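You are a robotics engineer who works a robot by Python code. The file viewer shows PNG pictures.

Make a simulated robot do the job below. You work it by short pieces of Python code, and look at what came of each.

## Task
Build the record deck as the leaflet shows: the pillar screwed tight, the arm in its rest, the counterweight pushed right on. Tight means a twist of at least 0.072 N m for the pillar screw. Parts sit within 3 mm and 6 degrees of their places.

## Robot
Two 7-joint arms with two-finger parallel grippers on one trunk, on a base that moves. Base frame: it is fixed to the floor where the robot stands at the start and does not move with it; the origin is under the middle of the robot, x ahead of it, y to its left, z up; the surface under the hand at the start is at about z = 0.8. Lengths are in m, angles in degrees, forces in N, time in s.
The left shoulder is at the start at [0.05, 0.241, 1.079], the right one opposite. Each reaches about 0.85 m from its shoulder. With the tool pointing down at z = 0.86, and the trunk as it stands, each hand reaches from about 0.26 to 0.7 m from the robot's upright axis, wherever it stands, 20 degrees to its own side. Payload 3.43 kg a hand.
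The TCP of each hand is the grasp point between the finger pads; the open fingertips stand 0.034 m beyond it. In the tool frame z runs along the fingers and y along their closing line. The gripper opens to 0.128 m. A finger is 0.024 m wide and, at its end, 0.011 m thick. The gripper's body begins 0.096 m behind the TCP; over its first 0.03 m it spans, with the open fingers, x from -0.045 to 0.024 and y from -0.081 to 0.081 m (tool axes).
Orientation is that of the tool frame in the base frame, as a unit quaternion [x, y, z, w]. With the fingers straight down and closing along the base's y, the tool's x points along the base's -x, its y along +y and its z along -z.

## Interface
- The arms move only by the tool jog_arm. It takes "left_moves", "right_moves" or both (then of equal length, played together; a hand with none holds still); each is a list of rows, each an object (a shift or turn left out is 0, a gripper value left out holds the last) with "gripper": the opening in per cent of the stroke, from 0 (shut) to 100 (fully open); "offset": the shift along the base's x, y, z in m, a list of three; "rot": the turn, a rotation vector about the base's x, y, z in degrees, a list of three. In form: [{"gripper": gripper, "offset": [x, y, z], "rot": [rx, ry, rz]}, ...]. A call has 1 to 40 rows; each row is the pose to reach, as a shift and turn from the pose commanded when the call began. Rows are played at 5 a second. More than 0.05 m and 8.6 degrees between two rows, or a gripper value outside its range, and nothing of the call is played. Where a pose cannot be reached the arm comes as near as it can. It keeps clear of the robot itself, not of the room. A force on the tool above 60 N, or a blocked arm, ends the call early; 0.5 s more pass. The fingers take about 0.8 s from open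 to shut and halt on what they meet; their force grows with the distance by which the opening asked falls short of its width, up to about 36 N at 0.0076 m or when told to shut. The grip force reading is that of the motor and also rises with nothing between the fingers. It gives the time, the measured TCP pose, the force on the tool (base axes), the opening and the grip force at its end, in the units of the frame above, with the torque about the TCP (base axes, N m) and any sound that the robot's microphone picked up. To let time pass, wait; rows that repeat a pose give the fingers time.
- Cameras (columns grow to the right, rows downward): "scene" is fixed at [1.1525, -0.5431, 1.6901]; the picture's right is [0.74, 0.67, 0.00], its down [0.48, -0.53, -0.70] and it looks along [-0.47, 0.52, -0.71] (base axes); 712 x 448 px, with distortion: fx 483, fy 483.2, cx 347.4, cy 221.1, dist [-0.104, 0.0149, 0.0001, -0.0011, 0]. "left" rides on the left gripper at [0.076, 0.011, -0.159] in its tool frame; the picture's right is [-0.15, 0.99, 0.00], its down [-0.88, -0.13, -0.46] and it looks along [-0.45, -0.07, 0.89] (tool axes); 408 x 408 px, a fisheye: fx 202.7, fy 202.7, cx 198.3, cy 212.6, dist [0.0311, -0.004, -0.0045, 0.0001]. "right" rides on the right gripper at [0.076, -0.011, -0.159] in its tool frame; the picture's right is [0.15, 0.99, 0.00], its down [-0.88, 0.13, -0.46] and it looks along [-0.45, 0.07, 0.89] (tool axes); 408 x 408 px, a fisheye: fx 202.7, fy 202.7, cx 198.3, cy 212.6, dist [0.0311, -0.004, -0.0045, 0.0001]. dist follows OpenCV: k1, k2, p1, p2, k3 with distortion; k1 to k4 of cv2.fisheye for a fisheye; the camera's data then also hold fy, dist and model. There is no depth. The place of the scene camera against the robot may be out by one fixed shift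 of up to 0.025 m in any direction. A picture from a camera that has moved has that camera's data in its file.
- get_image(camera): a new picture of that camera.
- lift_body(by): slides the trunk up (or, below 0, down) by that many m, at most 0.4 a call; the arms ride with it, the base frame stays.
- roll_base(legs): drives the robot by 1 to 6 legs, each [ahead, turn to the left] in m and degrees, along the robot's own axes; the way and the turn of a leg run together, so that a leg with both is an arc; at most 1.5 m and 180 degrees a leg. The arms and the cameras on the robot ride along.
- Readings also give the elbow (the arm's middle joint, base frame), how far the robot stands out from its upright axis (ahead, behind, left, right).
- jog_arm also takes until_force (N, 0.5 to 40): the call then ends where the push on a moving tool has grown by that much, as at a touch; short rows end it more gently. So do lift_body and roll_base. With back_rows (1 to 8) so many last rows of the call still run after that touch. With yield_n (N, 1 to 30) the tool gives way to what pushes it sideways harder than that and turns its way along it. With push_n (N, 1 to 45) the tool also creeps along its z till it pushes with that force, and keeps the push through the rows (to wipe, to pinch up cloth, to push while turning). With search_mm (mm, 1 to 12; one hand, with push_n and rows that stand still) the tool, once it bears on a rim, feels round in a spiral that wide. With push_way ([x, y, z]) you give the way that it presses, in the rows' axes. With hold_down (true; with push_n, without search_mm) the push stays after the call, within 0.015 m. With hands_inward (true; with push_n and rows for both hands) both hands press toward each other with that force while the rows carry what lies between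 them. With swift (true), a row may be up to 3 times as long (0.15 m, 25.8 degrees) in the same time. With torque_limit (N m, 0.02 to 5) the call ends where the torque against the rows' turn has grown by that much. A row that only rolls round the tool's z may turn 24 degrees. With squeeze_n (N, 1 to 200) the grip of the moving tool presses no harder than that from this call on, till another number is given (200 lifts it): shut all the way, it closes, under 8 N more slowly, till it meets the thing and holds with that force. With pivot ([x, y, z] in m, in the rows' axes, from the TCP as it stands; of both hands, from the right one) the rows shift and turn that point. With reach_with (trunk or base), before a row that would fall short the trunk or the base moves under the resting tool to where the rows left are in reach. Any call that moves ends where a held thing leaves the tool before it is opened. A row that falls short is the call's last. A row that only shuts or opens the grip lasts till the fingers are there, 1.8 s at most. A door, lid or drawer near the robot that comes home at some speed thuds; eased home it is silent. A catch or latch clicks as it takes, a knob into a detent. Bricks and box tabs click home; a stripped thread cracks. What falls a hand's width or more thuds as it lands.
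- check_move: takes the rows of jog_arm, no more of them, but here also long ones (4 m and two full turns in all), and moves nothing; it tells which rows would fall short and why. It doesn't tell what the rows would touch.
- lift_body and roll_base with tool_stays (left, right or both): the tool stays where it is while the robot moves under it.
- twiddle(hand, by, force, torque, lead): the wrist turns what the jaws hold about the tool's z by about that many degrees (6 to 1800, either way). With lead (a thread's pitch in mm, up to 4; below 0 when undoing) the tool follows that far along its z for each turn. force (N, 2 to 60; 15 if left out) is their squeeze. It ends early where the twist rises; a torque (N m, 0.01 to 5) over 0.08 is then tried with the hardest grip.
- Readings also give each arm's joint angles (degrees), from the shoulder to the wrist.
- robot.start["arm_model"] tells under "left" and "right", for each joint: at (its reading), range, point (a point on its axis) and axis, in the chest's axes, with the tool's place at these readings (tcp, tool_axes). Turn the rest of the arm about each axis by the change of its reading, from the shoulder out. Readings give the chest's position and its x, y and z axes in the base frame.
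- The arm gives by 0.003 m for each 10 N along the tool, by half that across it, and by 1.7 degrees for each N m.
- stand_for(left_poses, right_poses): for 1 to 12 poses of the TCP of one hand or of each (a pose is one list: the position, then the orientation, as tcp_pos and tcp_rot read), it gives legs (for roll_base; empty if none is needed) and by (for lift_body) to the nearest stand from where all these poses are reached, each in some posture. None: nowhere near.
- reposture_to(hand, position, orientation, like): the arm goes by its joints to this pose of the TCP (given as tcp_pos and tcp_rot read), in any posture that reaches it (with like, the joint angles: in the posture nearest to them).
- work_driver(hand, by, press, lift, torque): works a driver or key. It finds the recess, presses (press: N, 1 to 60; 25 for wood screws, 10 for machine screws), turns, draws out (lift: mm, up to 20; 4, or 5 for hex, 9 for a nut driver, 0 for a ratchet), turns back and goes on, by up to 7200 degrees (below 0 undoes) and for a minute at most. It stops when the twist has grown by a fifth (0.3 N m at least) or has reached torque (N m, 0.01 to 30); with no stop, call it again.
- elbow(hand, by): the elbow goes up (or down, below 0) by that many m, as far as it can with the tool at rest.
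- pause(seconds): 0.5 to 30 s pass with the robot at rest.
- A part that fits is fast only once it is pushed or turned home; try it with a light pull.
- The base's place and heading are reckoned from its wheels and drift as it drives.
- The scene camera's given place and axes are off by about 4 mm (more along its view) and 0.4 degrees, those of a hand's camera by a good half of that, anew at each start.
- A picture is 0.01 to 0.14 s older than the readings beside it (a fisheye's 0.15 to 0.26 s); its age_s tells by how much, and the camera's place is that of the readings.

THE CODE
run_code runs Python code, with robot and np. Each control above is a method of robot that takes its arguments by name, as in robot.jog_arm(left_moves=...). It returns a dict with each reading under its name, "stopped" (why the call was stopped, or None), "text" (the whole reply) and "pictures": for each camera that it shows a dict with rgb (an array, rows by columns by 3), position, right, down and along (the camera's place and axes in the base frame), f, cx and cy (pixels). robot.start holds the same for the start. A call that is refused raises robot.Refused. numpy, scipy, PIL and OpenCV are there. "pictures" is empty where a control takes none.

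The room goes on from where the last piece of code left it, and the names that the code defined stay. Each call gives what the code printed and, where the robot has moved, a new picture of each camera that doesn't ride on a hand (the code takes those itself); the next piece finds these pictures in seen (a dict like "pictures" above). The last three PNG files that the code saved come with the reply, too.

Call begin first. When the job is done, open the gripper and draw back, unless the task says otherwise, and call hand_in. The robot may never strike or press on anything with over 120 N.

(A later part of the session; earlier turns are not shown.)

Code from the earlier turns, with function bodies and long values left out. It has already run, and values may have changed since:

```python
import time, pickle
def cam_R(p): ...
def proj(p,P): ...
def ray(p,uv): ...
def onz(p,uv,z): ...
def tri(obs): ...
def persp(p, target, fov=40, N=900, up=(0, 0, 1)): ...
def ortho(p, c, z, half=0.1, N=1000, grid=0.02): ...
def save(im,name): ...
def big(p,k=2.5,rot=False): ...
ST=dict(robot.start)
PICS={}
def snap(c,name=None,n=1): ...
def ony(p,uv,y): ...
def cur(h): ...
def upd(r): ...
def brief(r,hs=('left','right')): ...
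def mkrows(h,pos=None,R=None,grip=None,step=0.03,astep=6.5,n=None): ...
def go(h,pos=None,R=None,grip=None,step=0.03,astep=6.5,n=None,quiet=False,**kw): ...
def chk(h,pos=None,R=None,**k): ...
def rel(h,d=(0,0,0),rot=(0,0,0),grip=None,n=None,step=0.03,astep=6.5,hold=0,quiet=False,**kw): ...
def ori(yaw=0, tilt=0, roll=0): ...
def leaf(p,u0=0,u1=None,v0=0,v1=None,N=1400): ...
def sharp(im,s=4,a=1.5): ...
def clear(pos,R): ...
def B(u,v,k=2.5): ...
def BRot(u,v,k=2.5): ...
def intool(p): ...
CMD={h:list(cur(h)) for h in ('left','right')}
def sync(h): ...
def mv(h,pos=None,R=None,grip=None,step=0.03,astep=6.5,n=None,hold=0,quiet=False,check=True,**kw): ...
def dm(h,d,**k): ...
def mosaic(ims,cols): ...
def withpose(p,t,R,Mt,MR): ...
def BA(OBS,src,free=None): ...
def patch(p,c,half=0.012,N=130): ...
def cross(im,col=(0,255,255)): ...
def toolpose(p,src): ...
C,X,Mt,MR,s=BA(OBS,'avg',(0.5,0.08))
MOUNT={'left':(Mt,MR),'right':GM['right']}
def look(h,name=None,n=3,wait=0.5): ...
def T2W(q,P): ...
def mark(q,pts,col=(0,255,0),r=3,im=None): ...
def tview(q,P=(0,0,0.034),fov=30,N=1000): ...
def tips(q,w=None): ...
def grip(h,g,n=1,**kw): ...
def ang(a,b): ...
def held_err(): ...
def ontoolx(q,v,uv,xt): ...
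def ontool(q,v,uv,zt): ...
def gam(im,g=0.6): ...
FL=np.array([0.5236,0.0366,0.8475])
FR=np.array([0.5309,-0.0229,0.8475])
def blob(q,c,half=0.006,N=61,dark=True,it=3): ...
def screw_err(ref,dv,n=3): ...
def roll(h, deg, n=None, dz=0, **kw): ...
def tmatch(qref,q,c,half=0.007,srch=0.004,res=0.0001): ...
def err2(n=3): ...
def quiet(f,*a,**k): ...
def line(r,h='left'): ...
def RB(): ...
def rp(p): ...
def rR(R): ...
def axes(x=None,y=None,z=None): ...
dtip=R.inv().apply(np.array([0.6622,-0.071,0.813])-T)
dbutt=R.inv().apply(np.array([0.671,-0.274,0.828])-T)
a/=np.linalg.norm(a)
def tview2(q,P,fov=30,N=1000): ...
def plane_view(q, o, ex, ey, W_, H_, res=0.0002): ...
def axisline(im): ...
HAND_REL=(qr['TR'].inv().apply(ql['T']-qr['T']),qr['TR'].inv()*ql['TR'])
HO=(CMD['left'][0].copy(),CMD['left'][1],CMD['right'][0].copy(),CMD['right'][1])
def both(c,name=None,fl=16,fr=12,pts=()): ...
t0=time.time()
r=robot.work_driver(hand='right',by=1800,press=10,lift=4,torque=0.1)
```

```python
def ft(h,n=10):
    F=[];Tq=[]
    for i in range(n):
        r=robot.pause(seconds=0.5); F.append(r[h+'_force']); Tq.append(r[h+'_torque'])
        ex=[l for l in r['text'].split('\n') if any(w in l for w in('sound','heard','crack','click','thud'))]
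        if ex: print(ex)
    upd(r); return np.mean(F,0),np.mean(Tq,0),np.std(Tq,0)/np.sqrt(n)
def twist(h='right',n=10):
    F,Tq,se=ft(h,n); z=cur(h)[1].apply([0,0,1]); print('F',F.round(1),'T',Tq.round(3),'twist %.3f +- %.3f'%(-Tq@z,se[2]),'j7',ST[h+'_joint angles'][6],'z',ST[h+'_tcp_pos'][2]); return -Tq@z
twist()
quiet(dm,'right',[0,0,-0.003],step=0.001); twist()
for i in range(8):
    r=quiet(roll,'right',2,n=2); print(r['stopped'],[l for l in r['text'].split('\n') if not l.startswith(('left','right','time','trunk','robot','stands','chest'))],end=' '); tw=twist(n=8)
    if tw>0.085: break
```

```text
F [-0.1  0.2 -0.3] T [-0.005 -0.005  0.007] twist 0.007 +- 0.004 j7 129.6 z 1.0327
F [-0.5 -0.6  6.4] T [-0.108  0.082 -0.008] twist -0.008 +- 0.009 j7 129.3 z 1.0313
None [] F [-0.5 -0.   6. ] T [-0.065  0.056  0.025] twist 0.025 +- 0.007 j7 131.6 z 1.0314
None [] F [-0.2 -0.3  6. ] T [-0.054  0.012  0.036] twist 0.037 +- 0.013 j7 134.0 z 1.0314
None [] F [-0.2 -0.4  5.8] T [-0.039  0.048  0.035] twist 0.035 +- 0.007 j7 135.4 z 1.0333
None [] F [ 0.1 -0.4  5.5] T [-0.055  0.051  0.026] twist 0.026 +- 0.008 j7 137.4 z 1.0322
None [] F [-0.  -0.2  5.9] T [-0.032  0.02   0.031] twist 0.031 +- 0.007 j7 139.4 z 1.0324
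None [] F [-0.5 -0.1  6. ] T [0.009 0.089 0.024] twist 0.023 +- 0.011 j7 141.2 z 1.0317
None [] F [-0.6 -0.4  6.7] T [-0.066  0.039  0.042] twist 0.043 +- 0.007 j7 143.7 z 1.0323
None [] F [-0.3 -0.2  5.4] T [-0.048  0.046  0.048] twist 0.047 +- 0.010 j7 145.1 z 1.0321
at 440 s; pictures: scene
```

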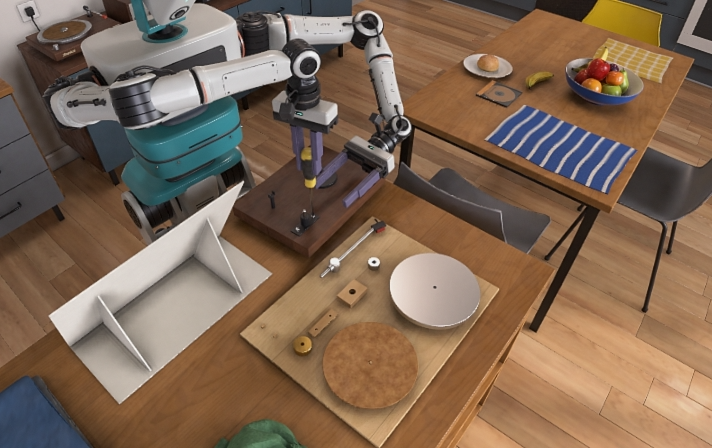

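```python
def stepturn(deg,steps,target,n=8,h='right'):
    for i in range(steps):
        r=quiet(roll,h,deg,n=2); print(r['stopped'],r[h+'_torque'][2],[l for l in r['text'].split('\n') if not l.startswith(('left','right','time','trunk','robot','stands','chest'))],end=' '); tw=twist(h,n=n)
        if tw>target or r['stopped']: break
    return tw
stepturn(4,6,0.085)
```

```text
None 0.12 [] F [ 0.2 -0.4  6.4] T [-0.055  0.051  0.038] twist 0.038 +- 0.009 j7 149.1 z 1.0321
None 0.12 [] F [-0.3 -0.2  6.6] T [-0.076  0.023  0.035] twist 0.035 +- 0.007 j7 153.3 z 1.0322
None 0.09 [] F [ 0.  -0.2  7.4] T [-0.039  0.021  0.051] twist 0.051 +- 0.008 j7 156.3 z 1.0317
None 0.11 [] F [-0.2 -0.2  6.2] T [-0.03   0.014  0.046] twist 0.046 +- 0.009 j7 160.7 z 1.0319
None 0.16 [] F [-0.4 -0.2  5.8] T [-0.03   0.049  0.031] twist 0.031 +- 0.004 j7 164.7 z 1.0318
None 0.17 [] F [-0.2 -0.2  5.5] T [-0.064  0.042  0.049] twist 0.049 +- 0.010 j7 168.6 z 1.0327
at 469 s; pictures: scene
```

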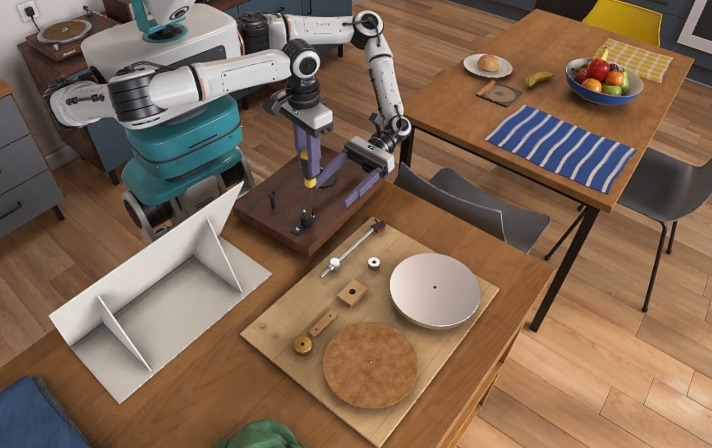

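```python
quiet(roll,'right',-3,n=2)
dm('right',[0,0,0.015],step=0.003,until_force=12,quiet=True)
dm('right',[0,0,0.045],quiet=True)
quiet(roll,'right',-140,n=10); quiet(roll,'right',-135,n=10); print(ST['right_joint angles'],ST['right_tcp_rot'])
ql=look('left','E6l',n=5); v=persp(ql,FL+[0,0,0.008],16,800); save(gam(v['rgb']),'b')
R=ori(-118,76,180)
dm('left',[0.01,0.03,0.02],quiet=True)
mv('left',[0.578,0.063,0.912],R,step=0.02)
mv('right',[0.5322,-0.026,1.093],ori(0,0),quiet=True)
mv('right',[0.5322,-0.026,1.047],ori(0,0),step=0.01,until_force=3)
ql,qr,vl,vr=both(FR+[0,0,0.0085],'E7')
```

```text
[107.7, -8.9, -80.3, 64.1, -77.2, 103.0, -108.8] [-0.004, 1.0, 0.004, 0.004]
t=479.6 stopped=None
 left pos [0.5781, 0.0641, 0.9132] rot [-0.405, 0.675, -0.315, -0.53] F [0.1, 0.0, -0.4] T [0.02, 0.0, 0.01] w 0.0901 gf 0.1
   j [80.8, 33.8, -115.9, 50.8, -1.9, 90.9, -119.8]
  | left joints allow a turn about the tool's z of: [60.0, -300.0]
   err mm [0.1 1.1 1.2] deg [-0.01  0.27 -0.25] elbow [0.4279, 0.3343, 1.1088]
t=482.8 stopped=None
 right pos [0.5326, -0.0254, 1.0462] rot [0.0, 1.0, 0.002, -0.002] F [-0.5, 0.3, 0.0] T [-0.05, -0.02, 0.01] w 0.0284 gf 34.5
   j [104.2, 2.8, -85.9, 77.1, -76.9, 97.6, -108.5]
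  | right joints allow a turn about the tool's z of: [310.0, -60.0]
   err mm [ 0.4  0.6 -0.8] deg [0.23 0.23 0.  ] elbow [0.4202, -0.3028, 1.238]
at 483 s; pictures: scene, b.png, a.png
```

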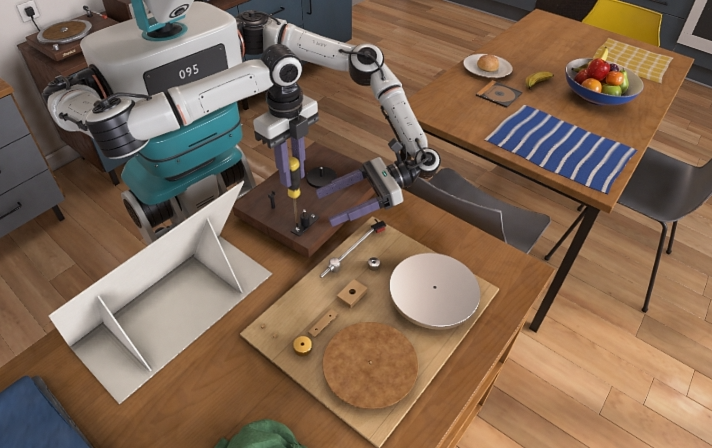

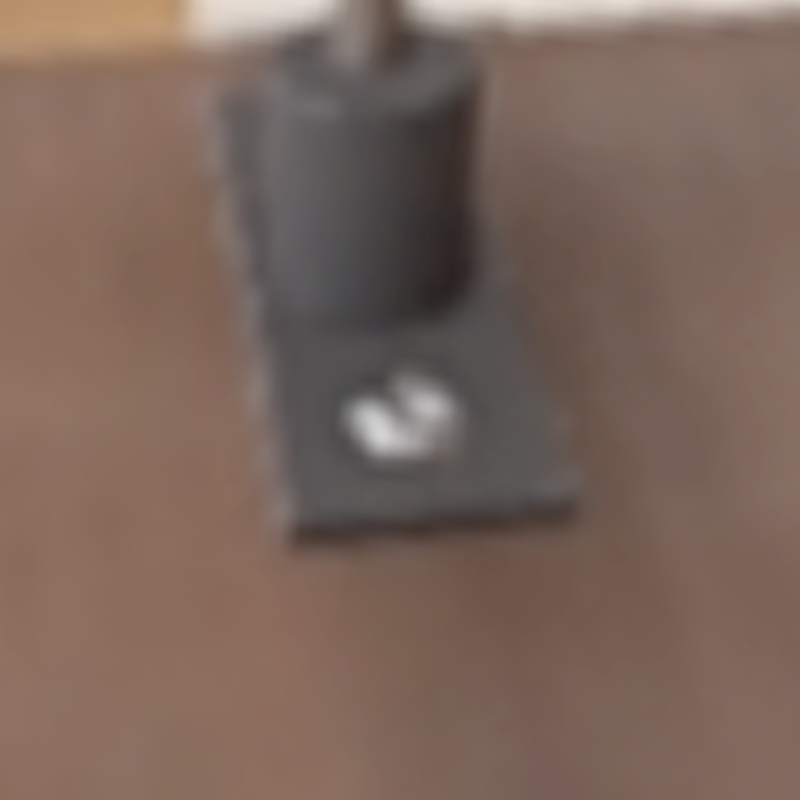

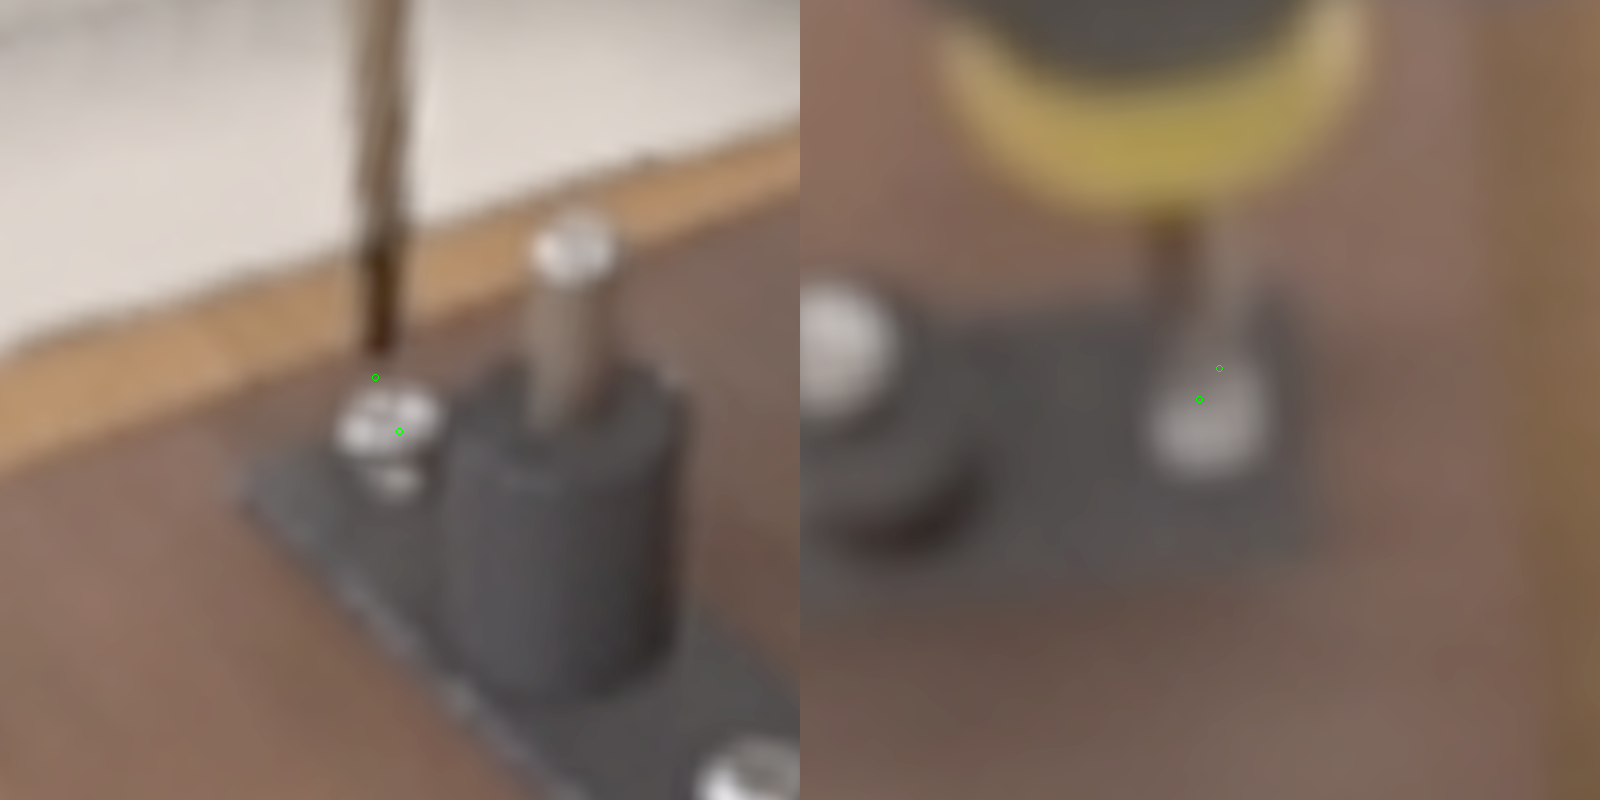

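```python
dm('right',[-0.0007,0,0],quiet=True)
tot=0
for i in range(2):
    r=robot.work_driver(hand='right',by=1800,press=10,lift=4,torque=0.12); upd(r); sync('right'); brief(r,('right',)); tot+=r['turned']
    if r['stopped']: break
print(tot)
ql,qr,vl,vr=both(FR+[0,0,0.0085],'E8')
```

```text
t=541.6 stopped=None
 right pos [0.5298, -0.0263, 1.0387] rot [0.741, -0.671, -0.003, -0.003] F [-0.8, 0.8, -1.1] T [-0.01, 0.03, 0.0] w 0.0284 gf 35.1
   j [107.9, 3.4, -92.1, 78.7, -72.1, 92.2, 155.4]
  | turned: 1038.0
t=575.8 stopped=the twist has grown
 right pos [0.5303, -0.0256, 1.032] rot [0.943, 0.333, 0.0, -0.001] F [0.2, -0.2, -0.8] T [0.05, -0.02, 0.02] w 0.0284 gf 35.0
   j [104.2, 3.1, -88.0, 78.6, -76.6, 95.4, 33.3]
  | turned: 677.0
  | stopped: the twist has grown
1715.0
at 576 s; pictures: scene, a.png
```

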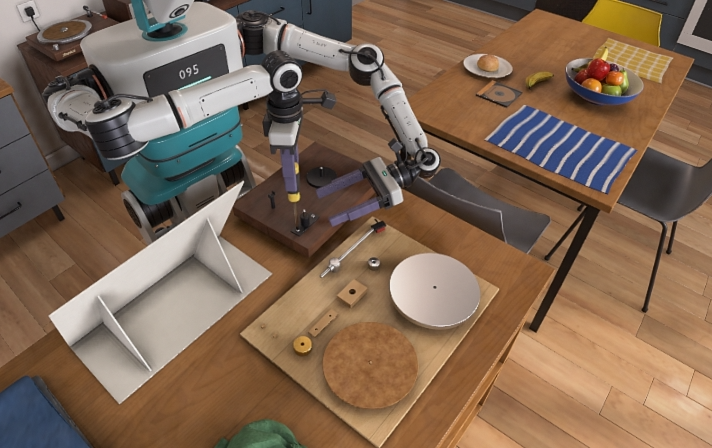

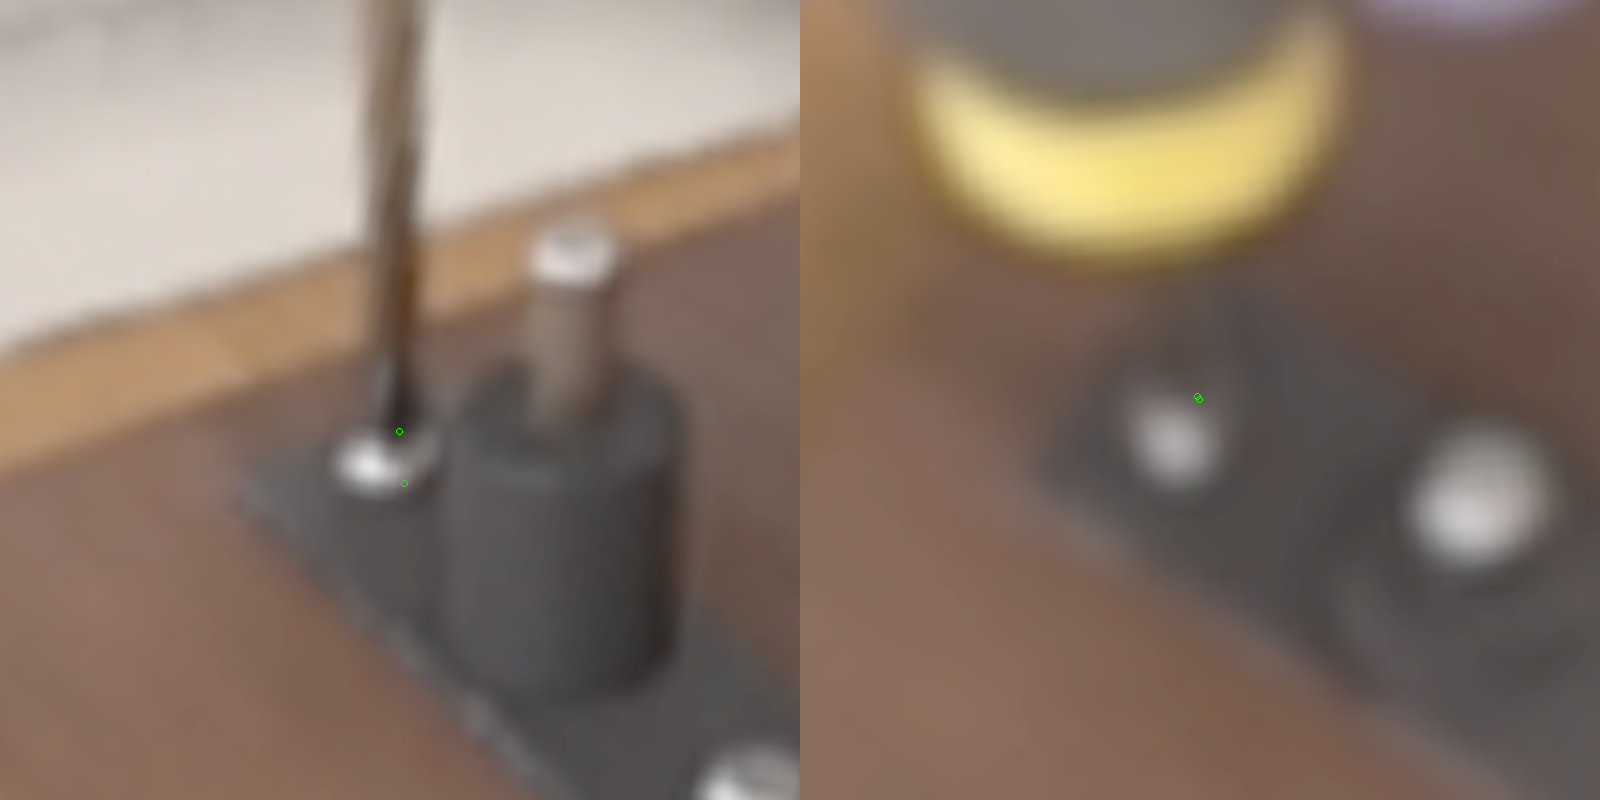

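```python
quiet(dm,'right',[0,0,-0.003],step=0.001); twist(n=4)
seq=[]
for i in range(6):
    r=quiet(roll,'right',4,n=2); a_=[r['right_torque'][2]]
    extra=[l for l in r['text'].split('\n') if not l.startswith(('left','right','time','trunk','robot','stands','chest'))]
    for k in range(3):
        r=robot.pause(seconds=0.5); a_.append(r['right_torque'][2]); extra+=[l for l in r['text'].split('\n') if not l.startswith(('left','right','time','trunk','robot','stands','chest'))]
    upd(r); print(a_,r['right_force'],r['right_joint angles'][6],extra); seq.append(a_[0])
    if len(seq)>=3 and min(seq[-3:])>=0.11: break
```

```text
F [-0.2 -0.2  5.8] T [-0.058  0.035  0.002] twist 0.003 +- 0.004 j7 33.3 z 1.032
[0.12, 0.08, 0.06, 0.07] [0.1, -0.7, 5.7] 37.5 []
[0.15, 0.04, 0.06, 0.07] [0.4, -0.1, 2.7] 41.1 []
[0.13, 0.11, 0.05, 0.06] [-0.9, -1.3, 5.9] 45.1 []
at 586 s; pictures: scene
```

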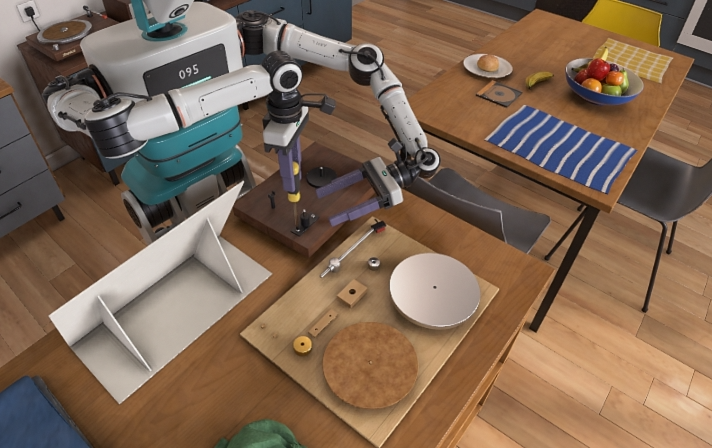

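```python
for i in range(2):
    r=quiet(roll,'right',4,n=2); print(r['right_torque'],[l for l in r['text'].split('\n') if not l.startswith(('left','right','time','trunk','robot','stands','chest'))])
upd(robot.pause(seconds=1.5))
dm('right',[0,0,0.015],step=0.003,quiet=True)
dm('right',[0,0,0.06],quiet=True)
quiet(roll,'right',-160,n=10); print(ST['right_joint angles'],ST['right_tcp_rot'])
ql=look('left','E9l',n=5); v=persp(ql,(FL+FR)/2+[0,0,0.012],24,800); 
qr=look('right','E9r',n=4)
save(mosaic([gam(v['rgb']),tview(qr,(0,0,0.03),30,800)['rgb'],tview(C['E1r'],(0,0,0.03),30,800)['rgb']],3).resize((1800,600)),'a')
```

```text
[-0.05, 0.05, 0.14] []
[-0.03, 0.01, 0.13] []
[109.1, 1.0, -81.5, 71.4, -74.3, 103.8, -109.0] [0.012, 1.0, 0.001, 0.001]
at 595 s; pictures: scene, a.png
```

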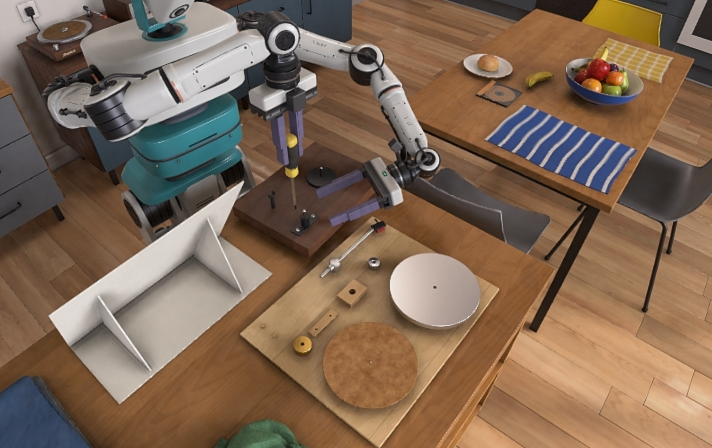

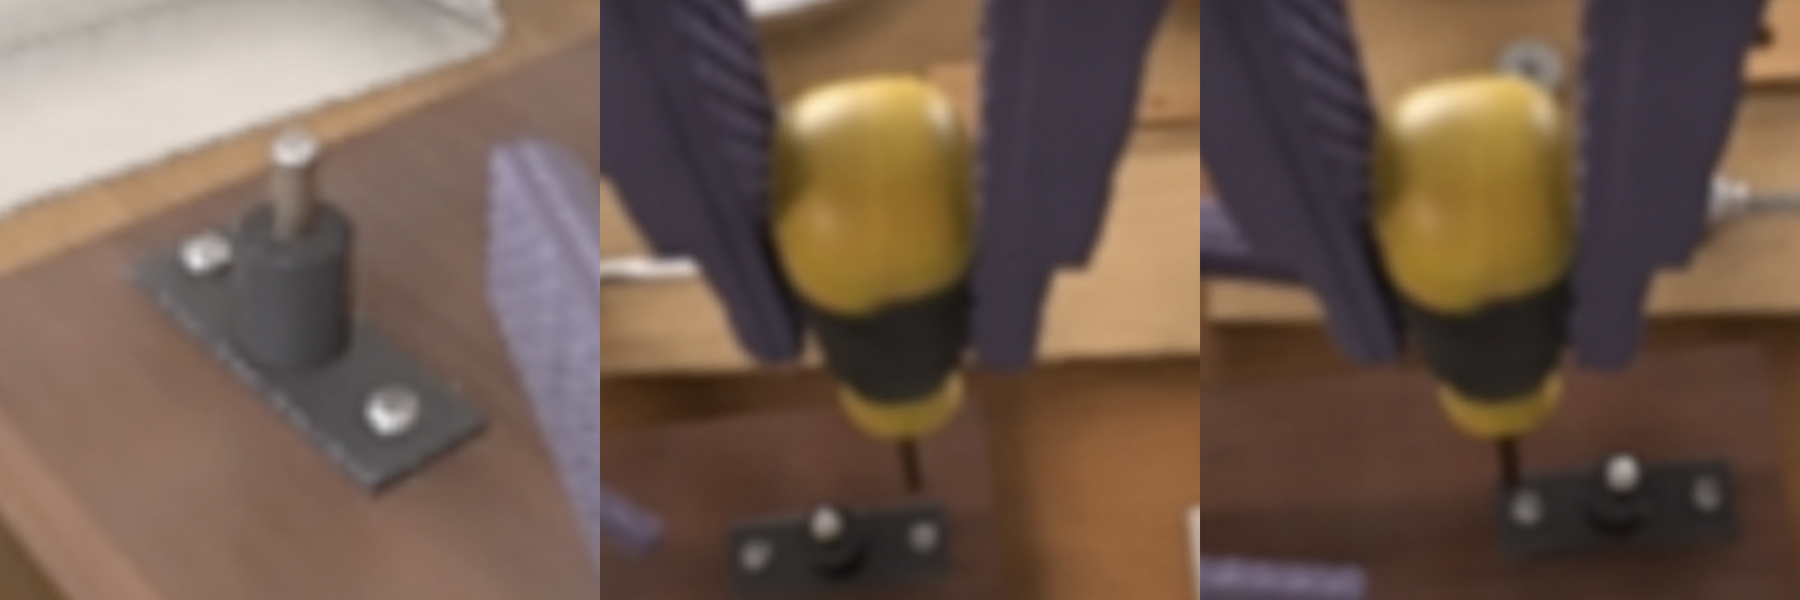

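```python
mv('left',[0.58,0.18,1.0],ori(-100,76,180),quiet=True)
mv('left',[0.50,0.30,1.13],ori(10,5),quiet=True,grip=45)
mv('right',[0.50,-0.02,1.19],ori(0,0),quiet=True)
mv('right',[0.445,-0.04,1.19],ori(0,0),quiet=True)
mv('right',[0.385,-0.16,1.195],ori(-4,0),quiet=True)
mv('left',[0.455,0.26,1.18],ori(15,0),quiet=True)
r=robot.roll_base(legs=[[0,-30]]); upd(r)
r=robot.lift_body(by=-0.075); upd(r); brief(r); sync('left'); sync('right')
print(r['robot x, y, heading'],r['chest position'],r['left_elbow'],r['right_elbow'])
mv('right',rp([0.30,-0.06,1.14]),HO[3],quiet=True)
mv('right',HO[2],HO[3])
```

```text
t=608.0 stopped=None
 left pos [0.5543, 0.0425, 1.107] rot [0.124, 0.992, 0.0, 0.0] F [0.9, -0.3, 0.1] T [0.0, 0.01, 0.01] w 0.0582 gf 0.1
   j [143.2, 63.5, -105.5, 106.2, -57.4, 114.2, -114.1]
 right pos [0.2868, -0.2899, 1.1203] rot [0.288, 0.958, -0.002, 0.004] F [-0.4, -0.1, -0.8] T [-0.02, -0.01, -0.01] w 0.0284 gf 34.7
   j [128.3, 30.5, -80.1, 107.1, -48.8, 105.6, -94.7]
[0.0877, -0.0404, -33.3] [0.088, -0.0396, 1.0887] [0.4957, 0.3054, 1.2102] [0.0982, -0.5049, 1.2625]
t=612.6 stopped=None
 right pos [0.4025, -0.1673, 1.1172] rot [0.213, 0.701, 0.651, 0.199] F [0.3, -0.6, -1.2] T [-0.02, 0.03, 0.04] w 0.0284 gf 34.5
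   j [93.4, 48.5, -82.8, 129.6, -43.7, 13.1, -128.2]
  | right joints allow a turn about the tool's z of: [360.0, -70.0]
   err mm [ 0.3  0.7 -1.3] deg [-0.05 -0.09  0.19] elbow [0.0596, -0.5706, 1.0992]
at 613 s; pictures: scene
```

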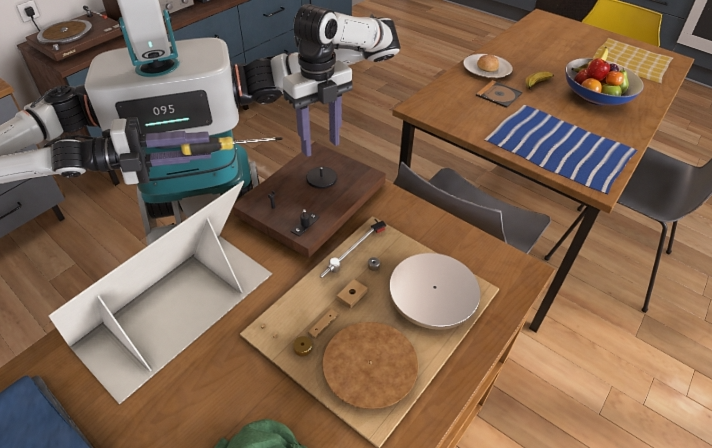

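```python
qr=look('right',n=1); Tl=T2W(qr,HAND_REL[0]); Rl=qr['TR']*HAND_REL[1]; print(Tl,Rl.as_quat())
dm('left',[0,0,0.075],quiet=True)
mv('left',Tl+a*0.10+[0,0,0.05],Rl,quiet=True)
mv('left',Tl+[0,0,0.05],Rl,quiet=True)
mv('left',Tl,Rl,step=0.012,until_force=4)
q=look('left','D7',n=3); al=q['TR'].apply(dtip-dbutt); al/=np.linalg.norm(al)
ims=[axisline(plane_view(q,T2W(q,(dtip+dbutt)/2),al,q['TR'].apply([0,1,0]),0.23,0.08,0.00018))]
q=C['D5l']; al=q['TR'].apply(dtip-dbutt); al/=np.linalg.norm(al)
ims.append(axisline(plane_view(q,T2W(q,(dtip+dbutt)/2),al,q['TR'].apply([0,1,0]),0.23,0.08,0.00018)))
save(mosaic(ims,1),'a')
```

```text
[ 0.4361 -0.118   1.1377] [-0.4703  0.8825  0.0002  0.0001]
t=620.3 stopped=None
 left pos [0.4376, -0.1199, 1.1367] rot [-0.469, 0.883, 0.0, 0.001] F [-0.2, 0.6, 0.8] T [-0.06, 0.0, 0.0] w 0.0582 gf 0.0
   j [154.0, 29.8, -114.1, 100.1, -35.8, 95.1, -29.9]
  | left joints allow a turn about the tool's z of: [160.0, -210.0]
   err mm [ 1.5 -1.9 -1. ] deg [ 0.03 -0.1  -0.15] elbow [0.4467, 0.1796, 1.331]
at 621 s; pictures: scene, a.png
```

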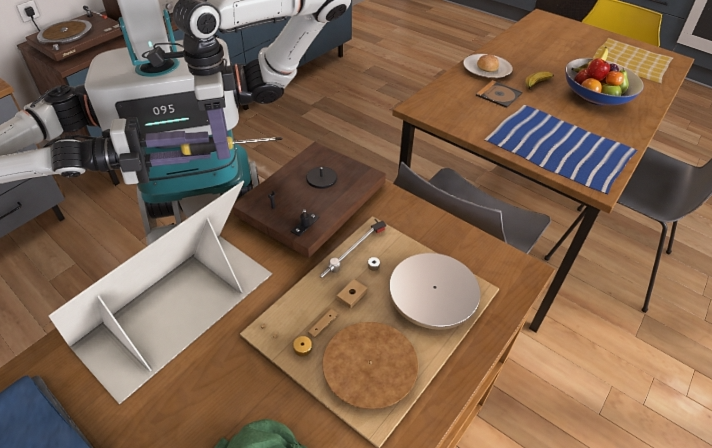

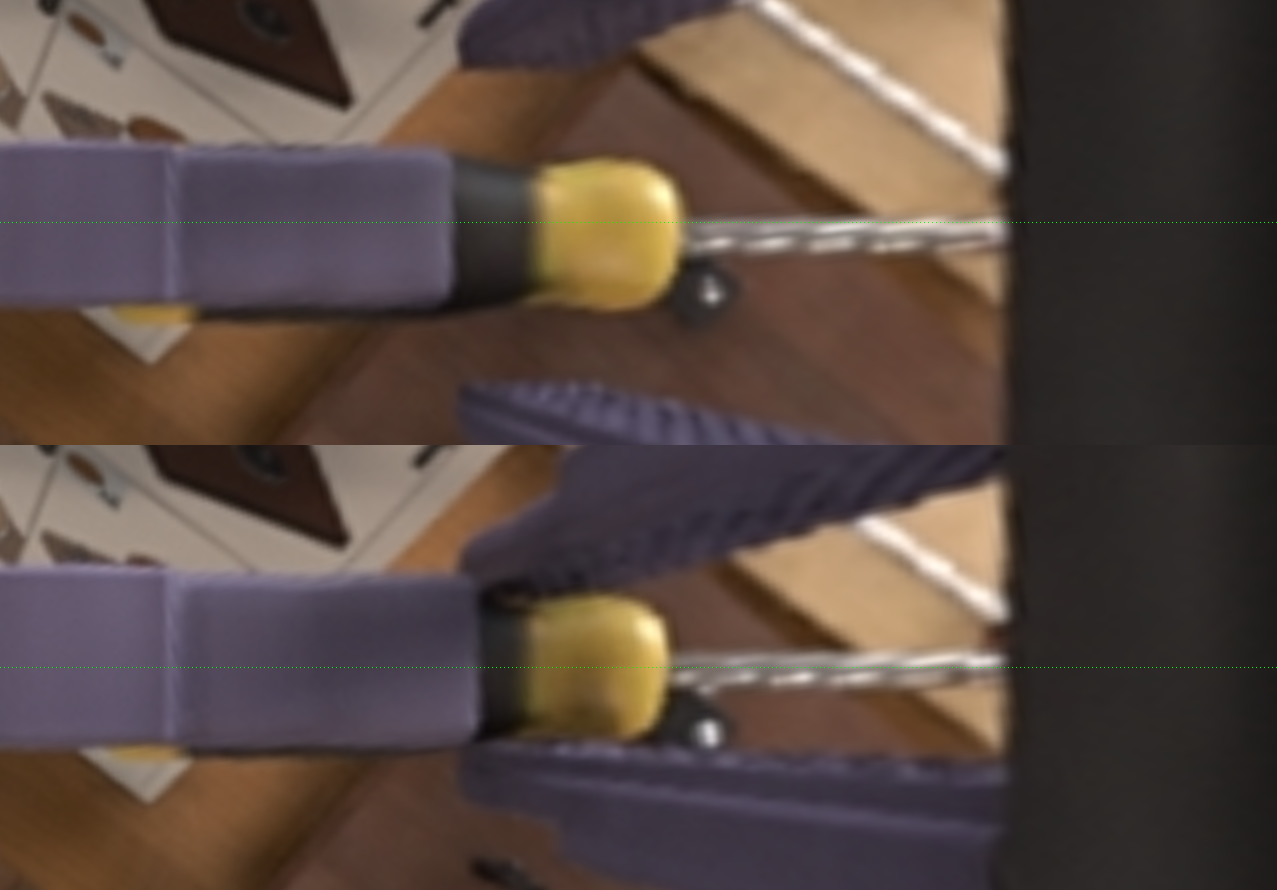

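```python
dm('left',CMD['left'][1].apply([-0.0018,0.0021,-0.001]),quiet=True)
grip('left',0,squeeze_n=20)
grip('right',45)
grip('left',0,squeeze_n=200,n=3)
dm('right',-a*0.09,step=0.015,until_force=4,quiet=True)
mv('right',rp([0.30,-0.27,1.08]),rR(ori(0,0)),grip=100,quiet=True)
q=look('left','D8',n=3); al=q['TR'].apply(dtip-dbutt); al/=np.linalg.norm(al)
ims=[axisline(plane_view(q,T2W(q,(dtip+dbutt)/2),al,q['TR'].apply([0,1,0]),0.23,0.06,0.00018))]
q=C['D4l']; al=q['TR'].apply(dtip-dbutt); al/=np.linalg.norm(al)
ims.append(axisline(plane_view(q,T2W(q,(dtip+dbutt)/2),al,q['TR'].apply([0,1,0]),0.23,0.06,0.00018)))
save(mosaic(ims,1),'a')
mv('left',[0.56,0.07,1.12],ori(70,0),quiet=True)
mv('left',[0.68,-0.02,1.0],ori(92.5,0),quiet=True)
mv('left',[0.668,-0.19,0.9467],ori(92.5,0))
q=look('left','D9',n=3)
save(mosaic([ortho(C['D3'],[0.70,-0.2],0.815,0.1,700),ortho(q,[0.70,-0.2],0.815,0.1,700)],2),'b')
```

```text
t=623.4 stopped=None
 left pos [0.4373, -0.116, 1.1378] rot [-0.469, 0.883, 0.0, 0.001] F [0.2, -0.7, -0.2] T [-0.02, -0.02, -0.01] w 0.0271 gf 17.1
   j [154.3, 30.4, -114.0, 100.6, -35.8, 95.3, -29.8]
  | left joints allow a turn about the tool's z of: [160.0, -210.0]
t=624.2 stopped=None
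 right pos [0.4022, -0.1673, 1.117] rot [0.213, 0.701, 0.651, 0.199] F [-0.2, -0.3, 0.5] T [0.01, -0.02, -0.01] w 0.0574 gf 0.1
   j [93.2, 48.6, -82.7, 129.6, -43.7, 13.1, -128.4]
  | right joints allow a turn about the tool's z of: [360.0, -70.0]
t=625.2 stopped=None
 left pos [0.4372, -0.1161, 1.1371] rot [-0.469, 0.883, 0.0, 0.001] F [-1.2, -1.0, -0.3] T [-0.01, -0.01, 0.02] w 0.0266 gf 35.3
   j [155.0, 30.1, -115.0, 100.6, -35.3, 94.9, -30.3]
  | left joints allow a turn about the tool's z of: [160.0, -210.0]
t=638.7 stopped=None
 left pos [0.6672, -0.1935, 0.9428] rot [0.723, -0.691, 0.001, 0.0] F [-0.7, 0.2, -0.1] T [-0.01, 0.03, 0.0] w 0.0266 gf 35.0
   j [117.0, 24.1, -120.9, 67.9, -60.0, 83.0, -18.7]
  | left joints allow a turn about the tool's z of: [150.0, -200.0]
   err mm [-0.8 -3.5 -3.9] deg [-0.08 -0.08  0.09] elbow [0.541, 0.0804, 1.2071]
at 639 s; pictures: scene, a.png, b.png
```

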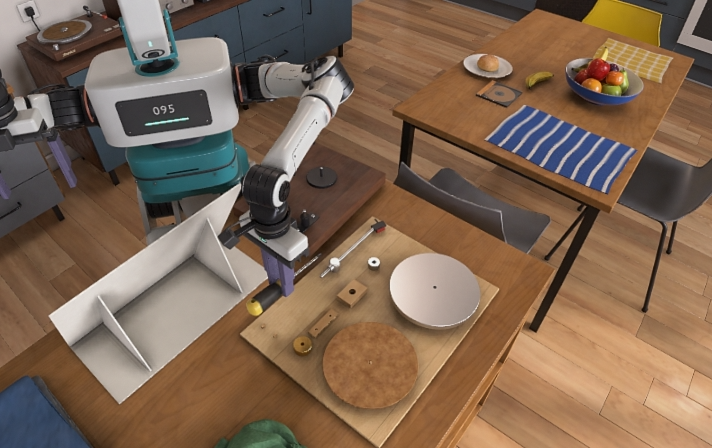

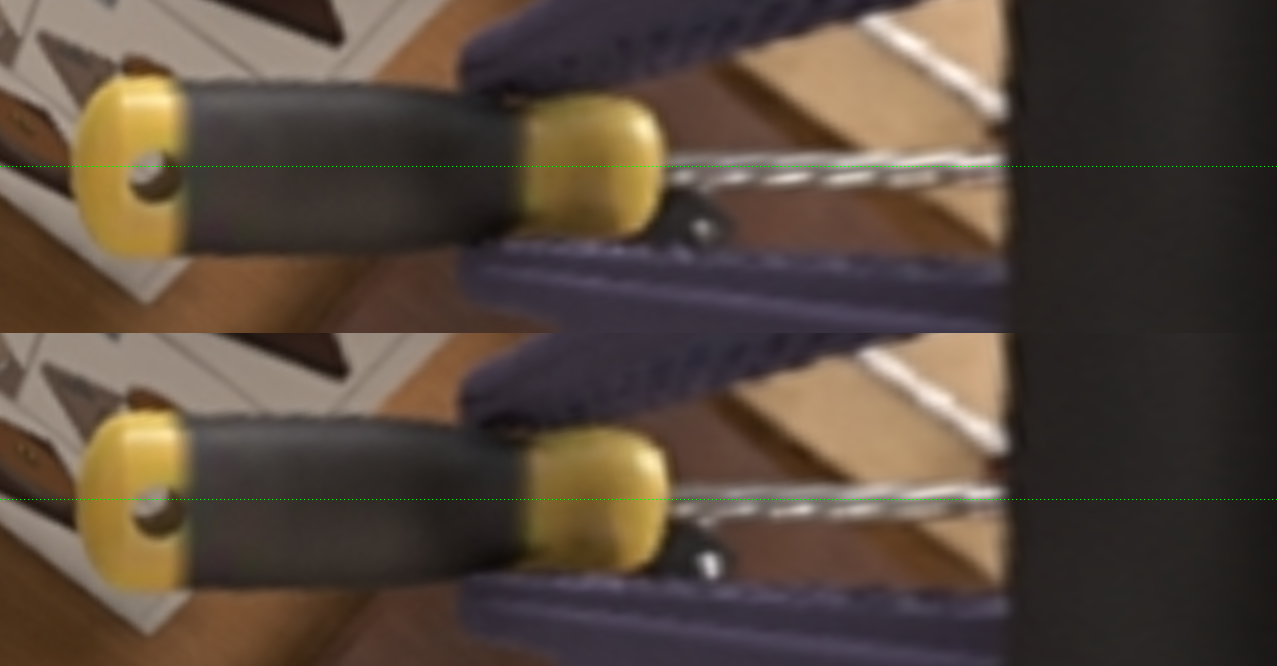

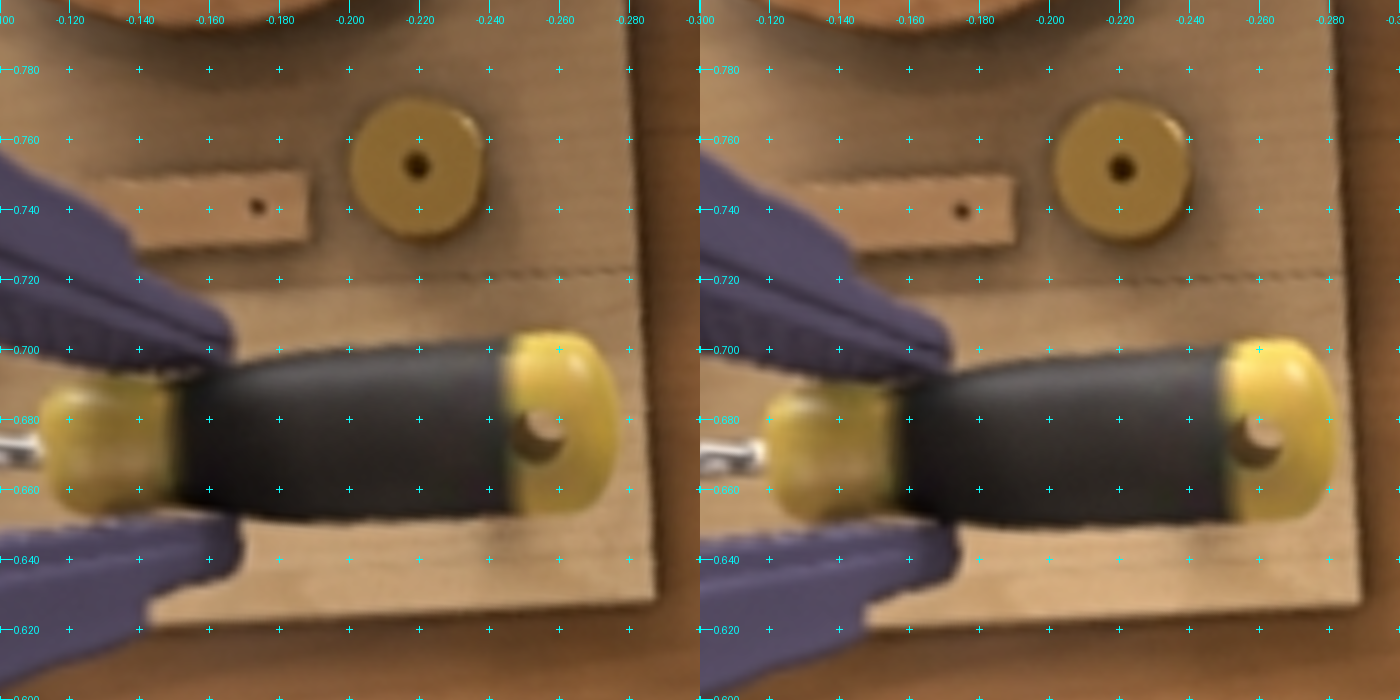

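```python
sync('left')
mv('left',[0.6668,-0.194,0.86],ori(92.5,0),step=0.015,quiet=True)
q=look('left',n=1); print(q['T'])
dm('left',[0.6668-q['T'][0],0,0],quiet=True)
dm('left',[0,0,-0.018],step=0.0015,until_force=3)
grip('left',32,squeeze_n=200)
dm('left',[0,0,0.09],step=0.015,quiet=True)
q=look('left','D10',n=3)
save(ortho(q,[0.70,-0.2],0.82,0.1,700),'b')
```

```text
[ 0.6697 -0.192   0.8624]
t=645.2 stopped=stopped in row 13 (left hand): the force on the tool changed by as much as was asked; the commanded pose now lies on the row's line, as far along as the tool got
 left pos [0.6658, -0.1923, 0.8472] rot [0.723, -0.691, 0.0, 0.0] F [0.4, 0.9, -0.1] T [0.03, 0.03, -0.03] w 0.0266 gf 35.5
   j [108.9, 24.5, -124.3, 71.7, -64.3, 72.1, -16.1]
  | left joints allow a turn about the tool's z of: [160.0, -190.0]
  | stopped in row 13 (left hand): the force on the tool changed by as much as was asked; the commanded pose now lies on the row's line, as far along as the tool got
   err mm [0. 0. 0.] deg [0. 0. 0.] elbow [0.5565, 0.0763, 1.1651]
t=645.9 stopped=None
 left pos [0.6657, -0.1923, 0.8472] rot [0.723, -0.691, 0.0, 0.0] F [0.5, -0.5, -0.4] T [0.0, -0.05, -0.03] w 0.0407 gf 0.1
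   j [108.9, 24.5, -124.3, 71.7, -64.3, 72.1, -16.1]
  | left joints allow a turn about the tool's z of: [160.0, -190.0]
at 648 s; pictures: scene, b.png
```

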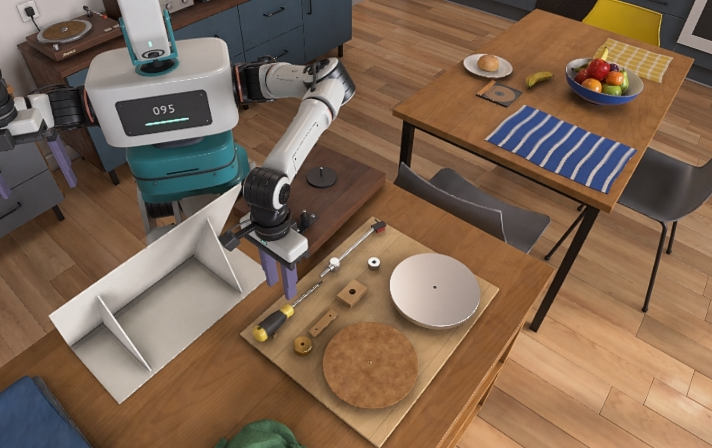

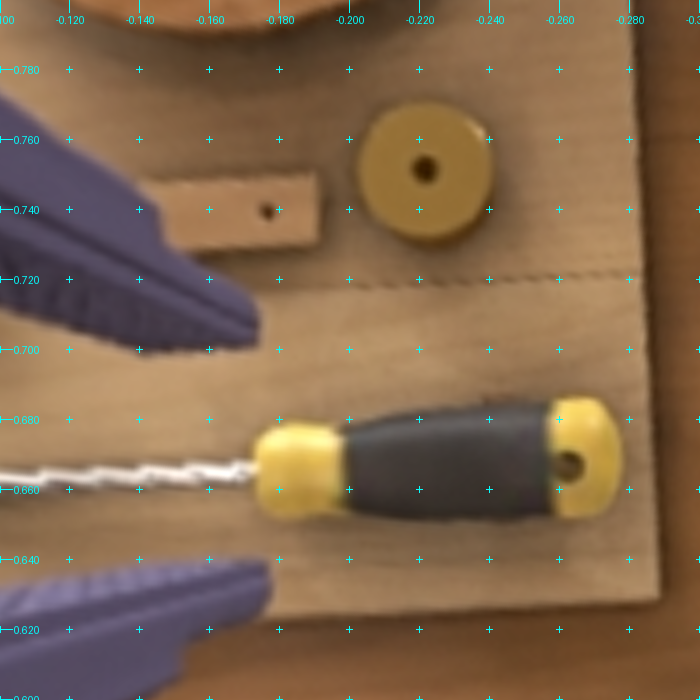

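```python
def circ(c,r,n=72): 
    t=np.linspace(0,2*np.pi,n,endpoint=False); return np.array(c)+np.stack([r*np.cos(t),r*np.sin(t),0*t],1)
for k in ('L1','L2','L3'):
    p=PICS[k]; t,R=toolpose(p,'avg'); C[k]=withpose(p,t,R,*MOUNT['left'])
save(mosaic([ortho(C[k],[0.869,0.069],0.840,0.12,600) for k in ('A4','A6','A9','L3')],2),'a')
save(mosaic([ortho(C[k],[0.881,-0.16],0.831,0.12,600) for k in ('A4','A6','A7','L3')],2),'b')
```

```text
at 648 s; pictures: a.png, b.png
```

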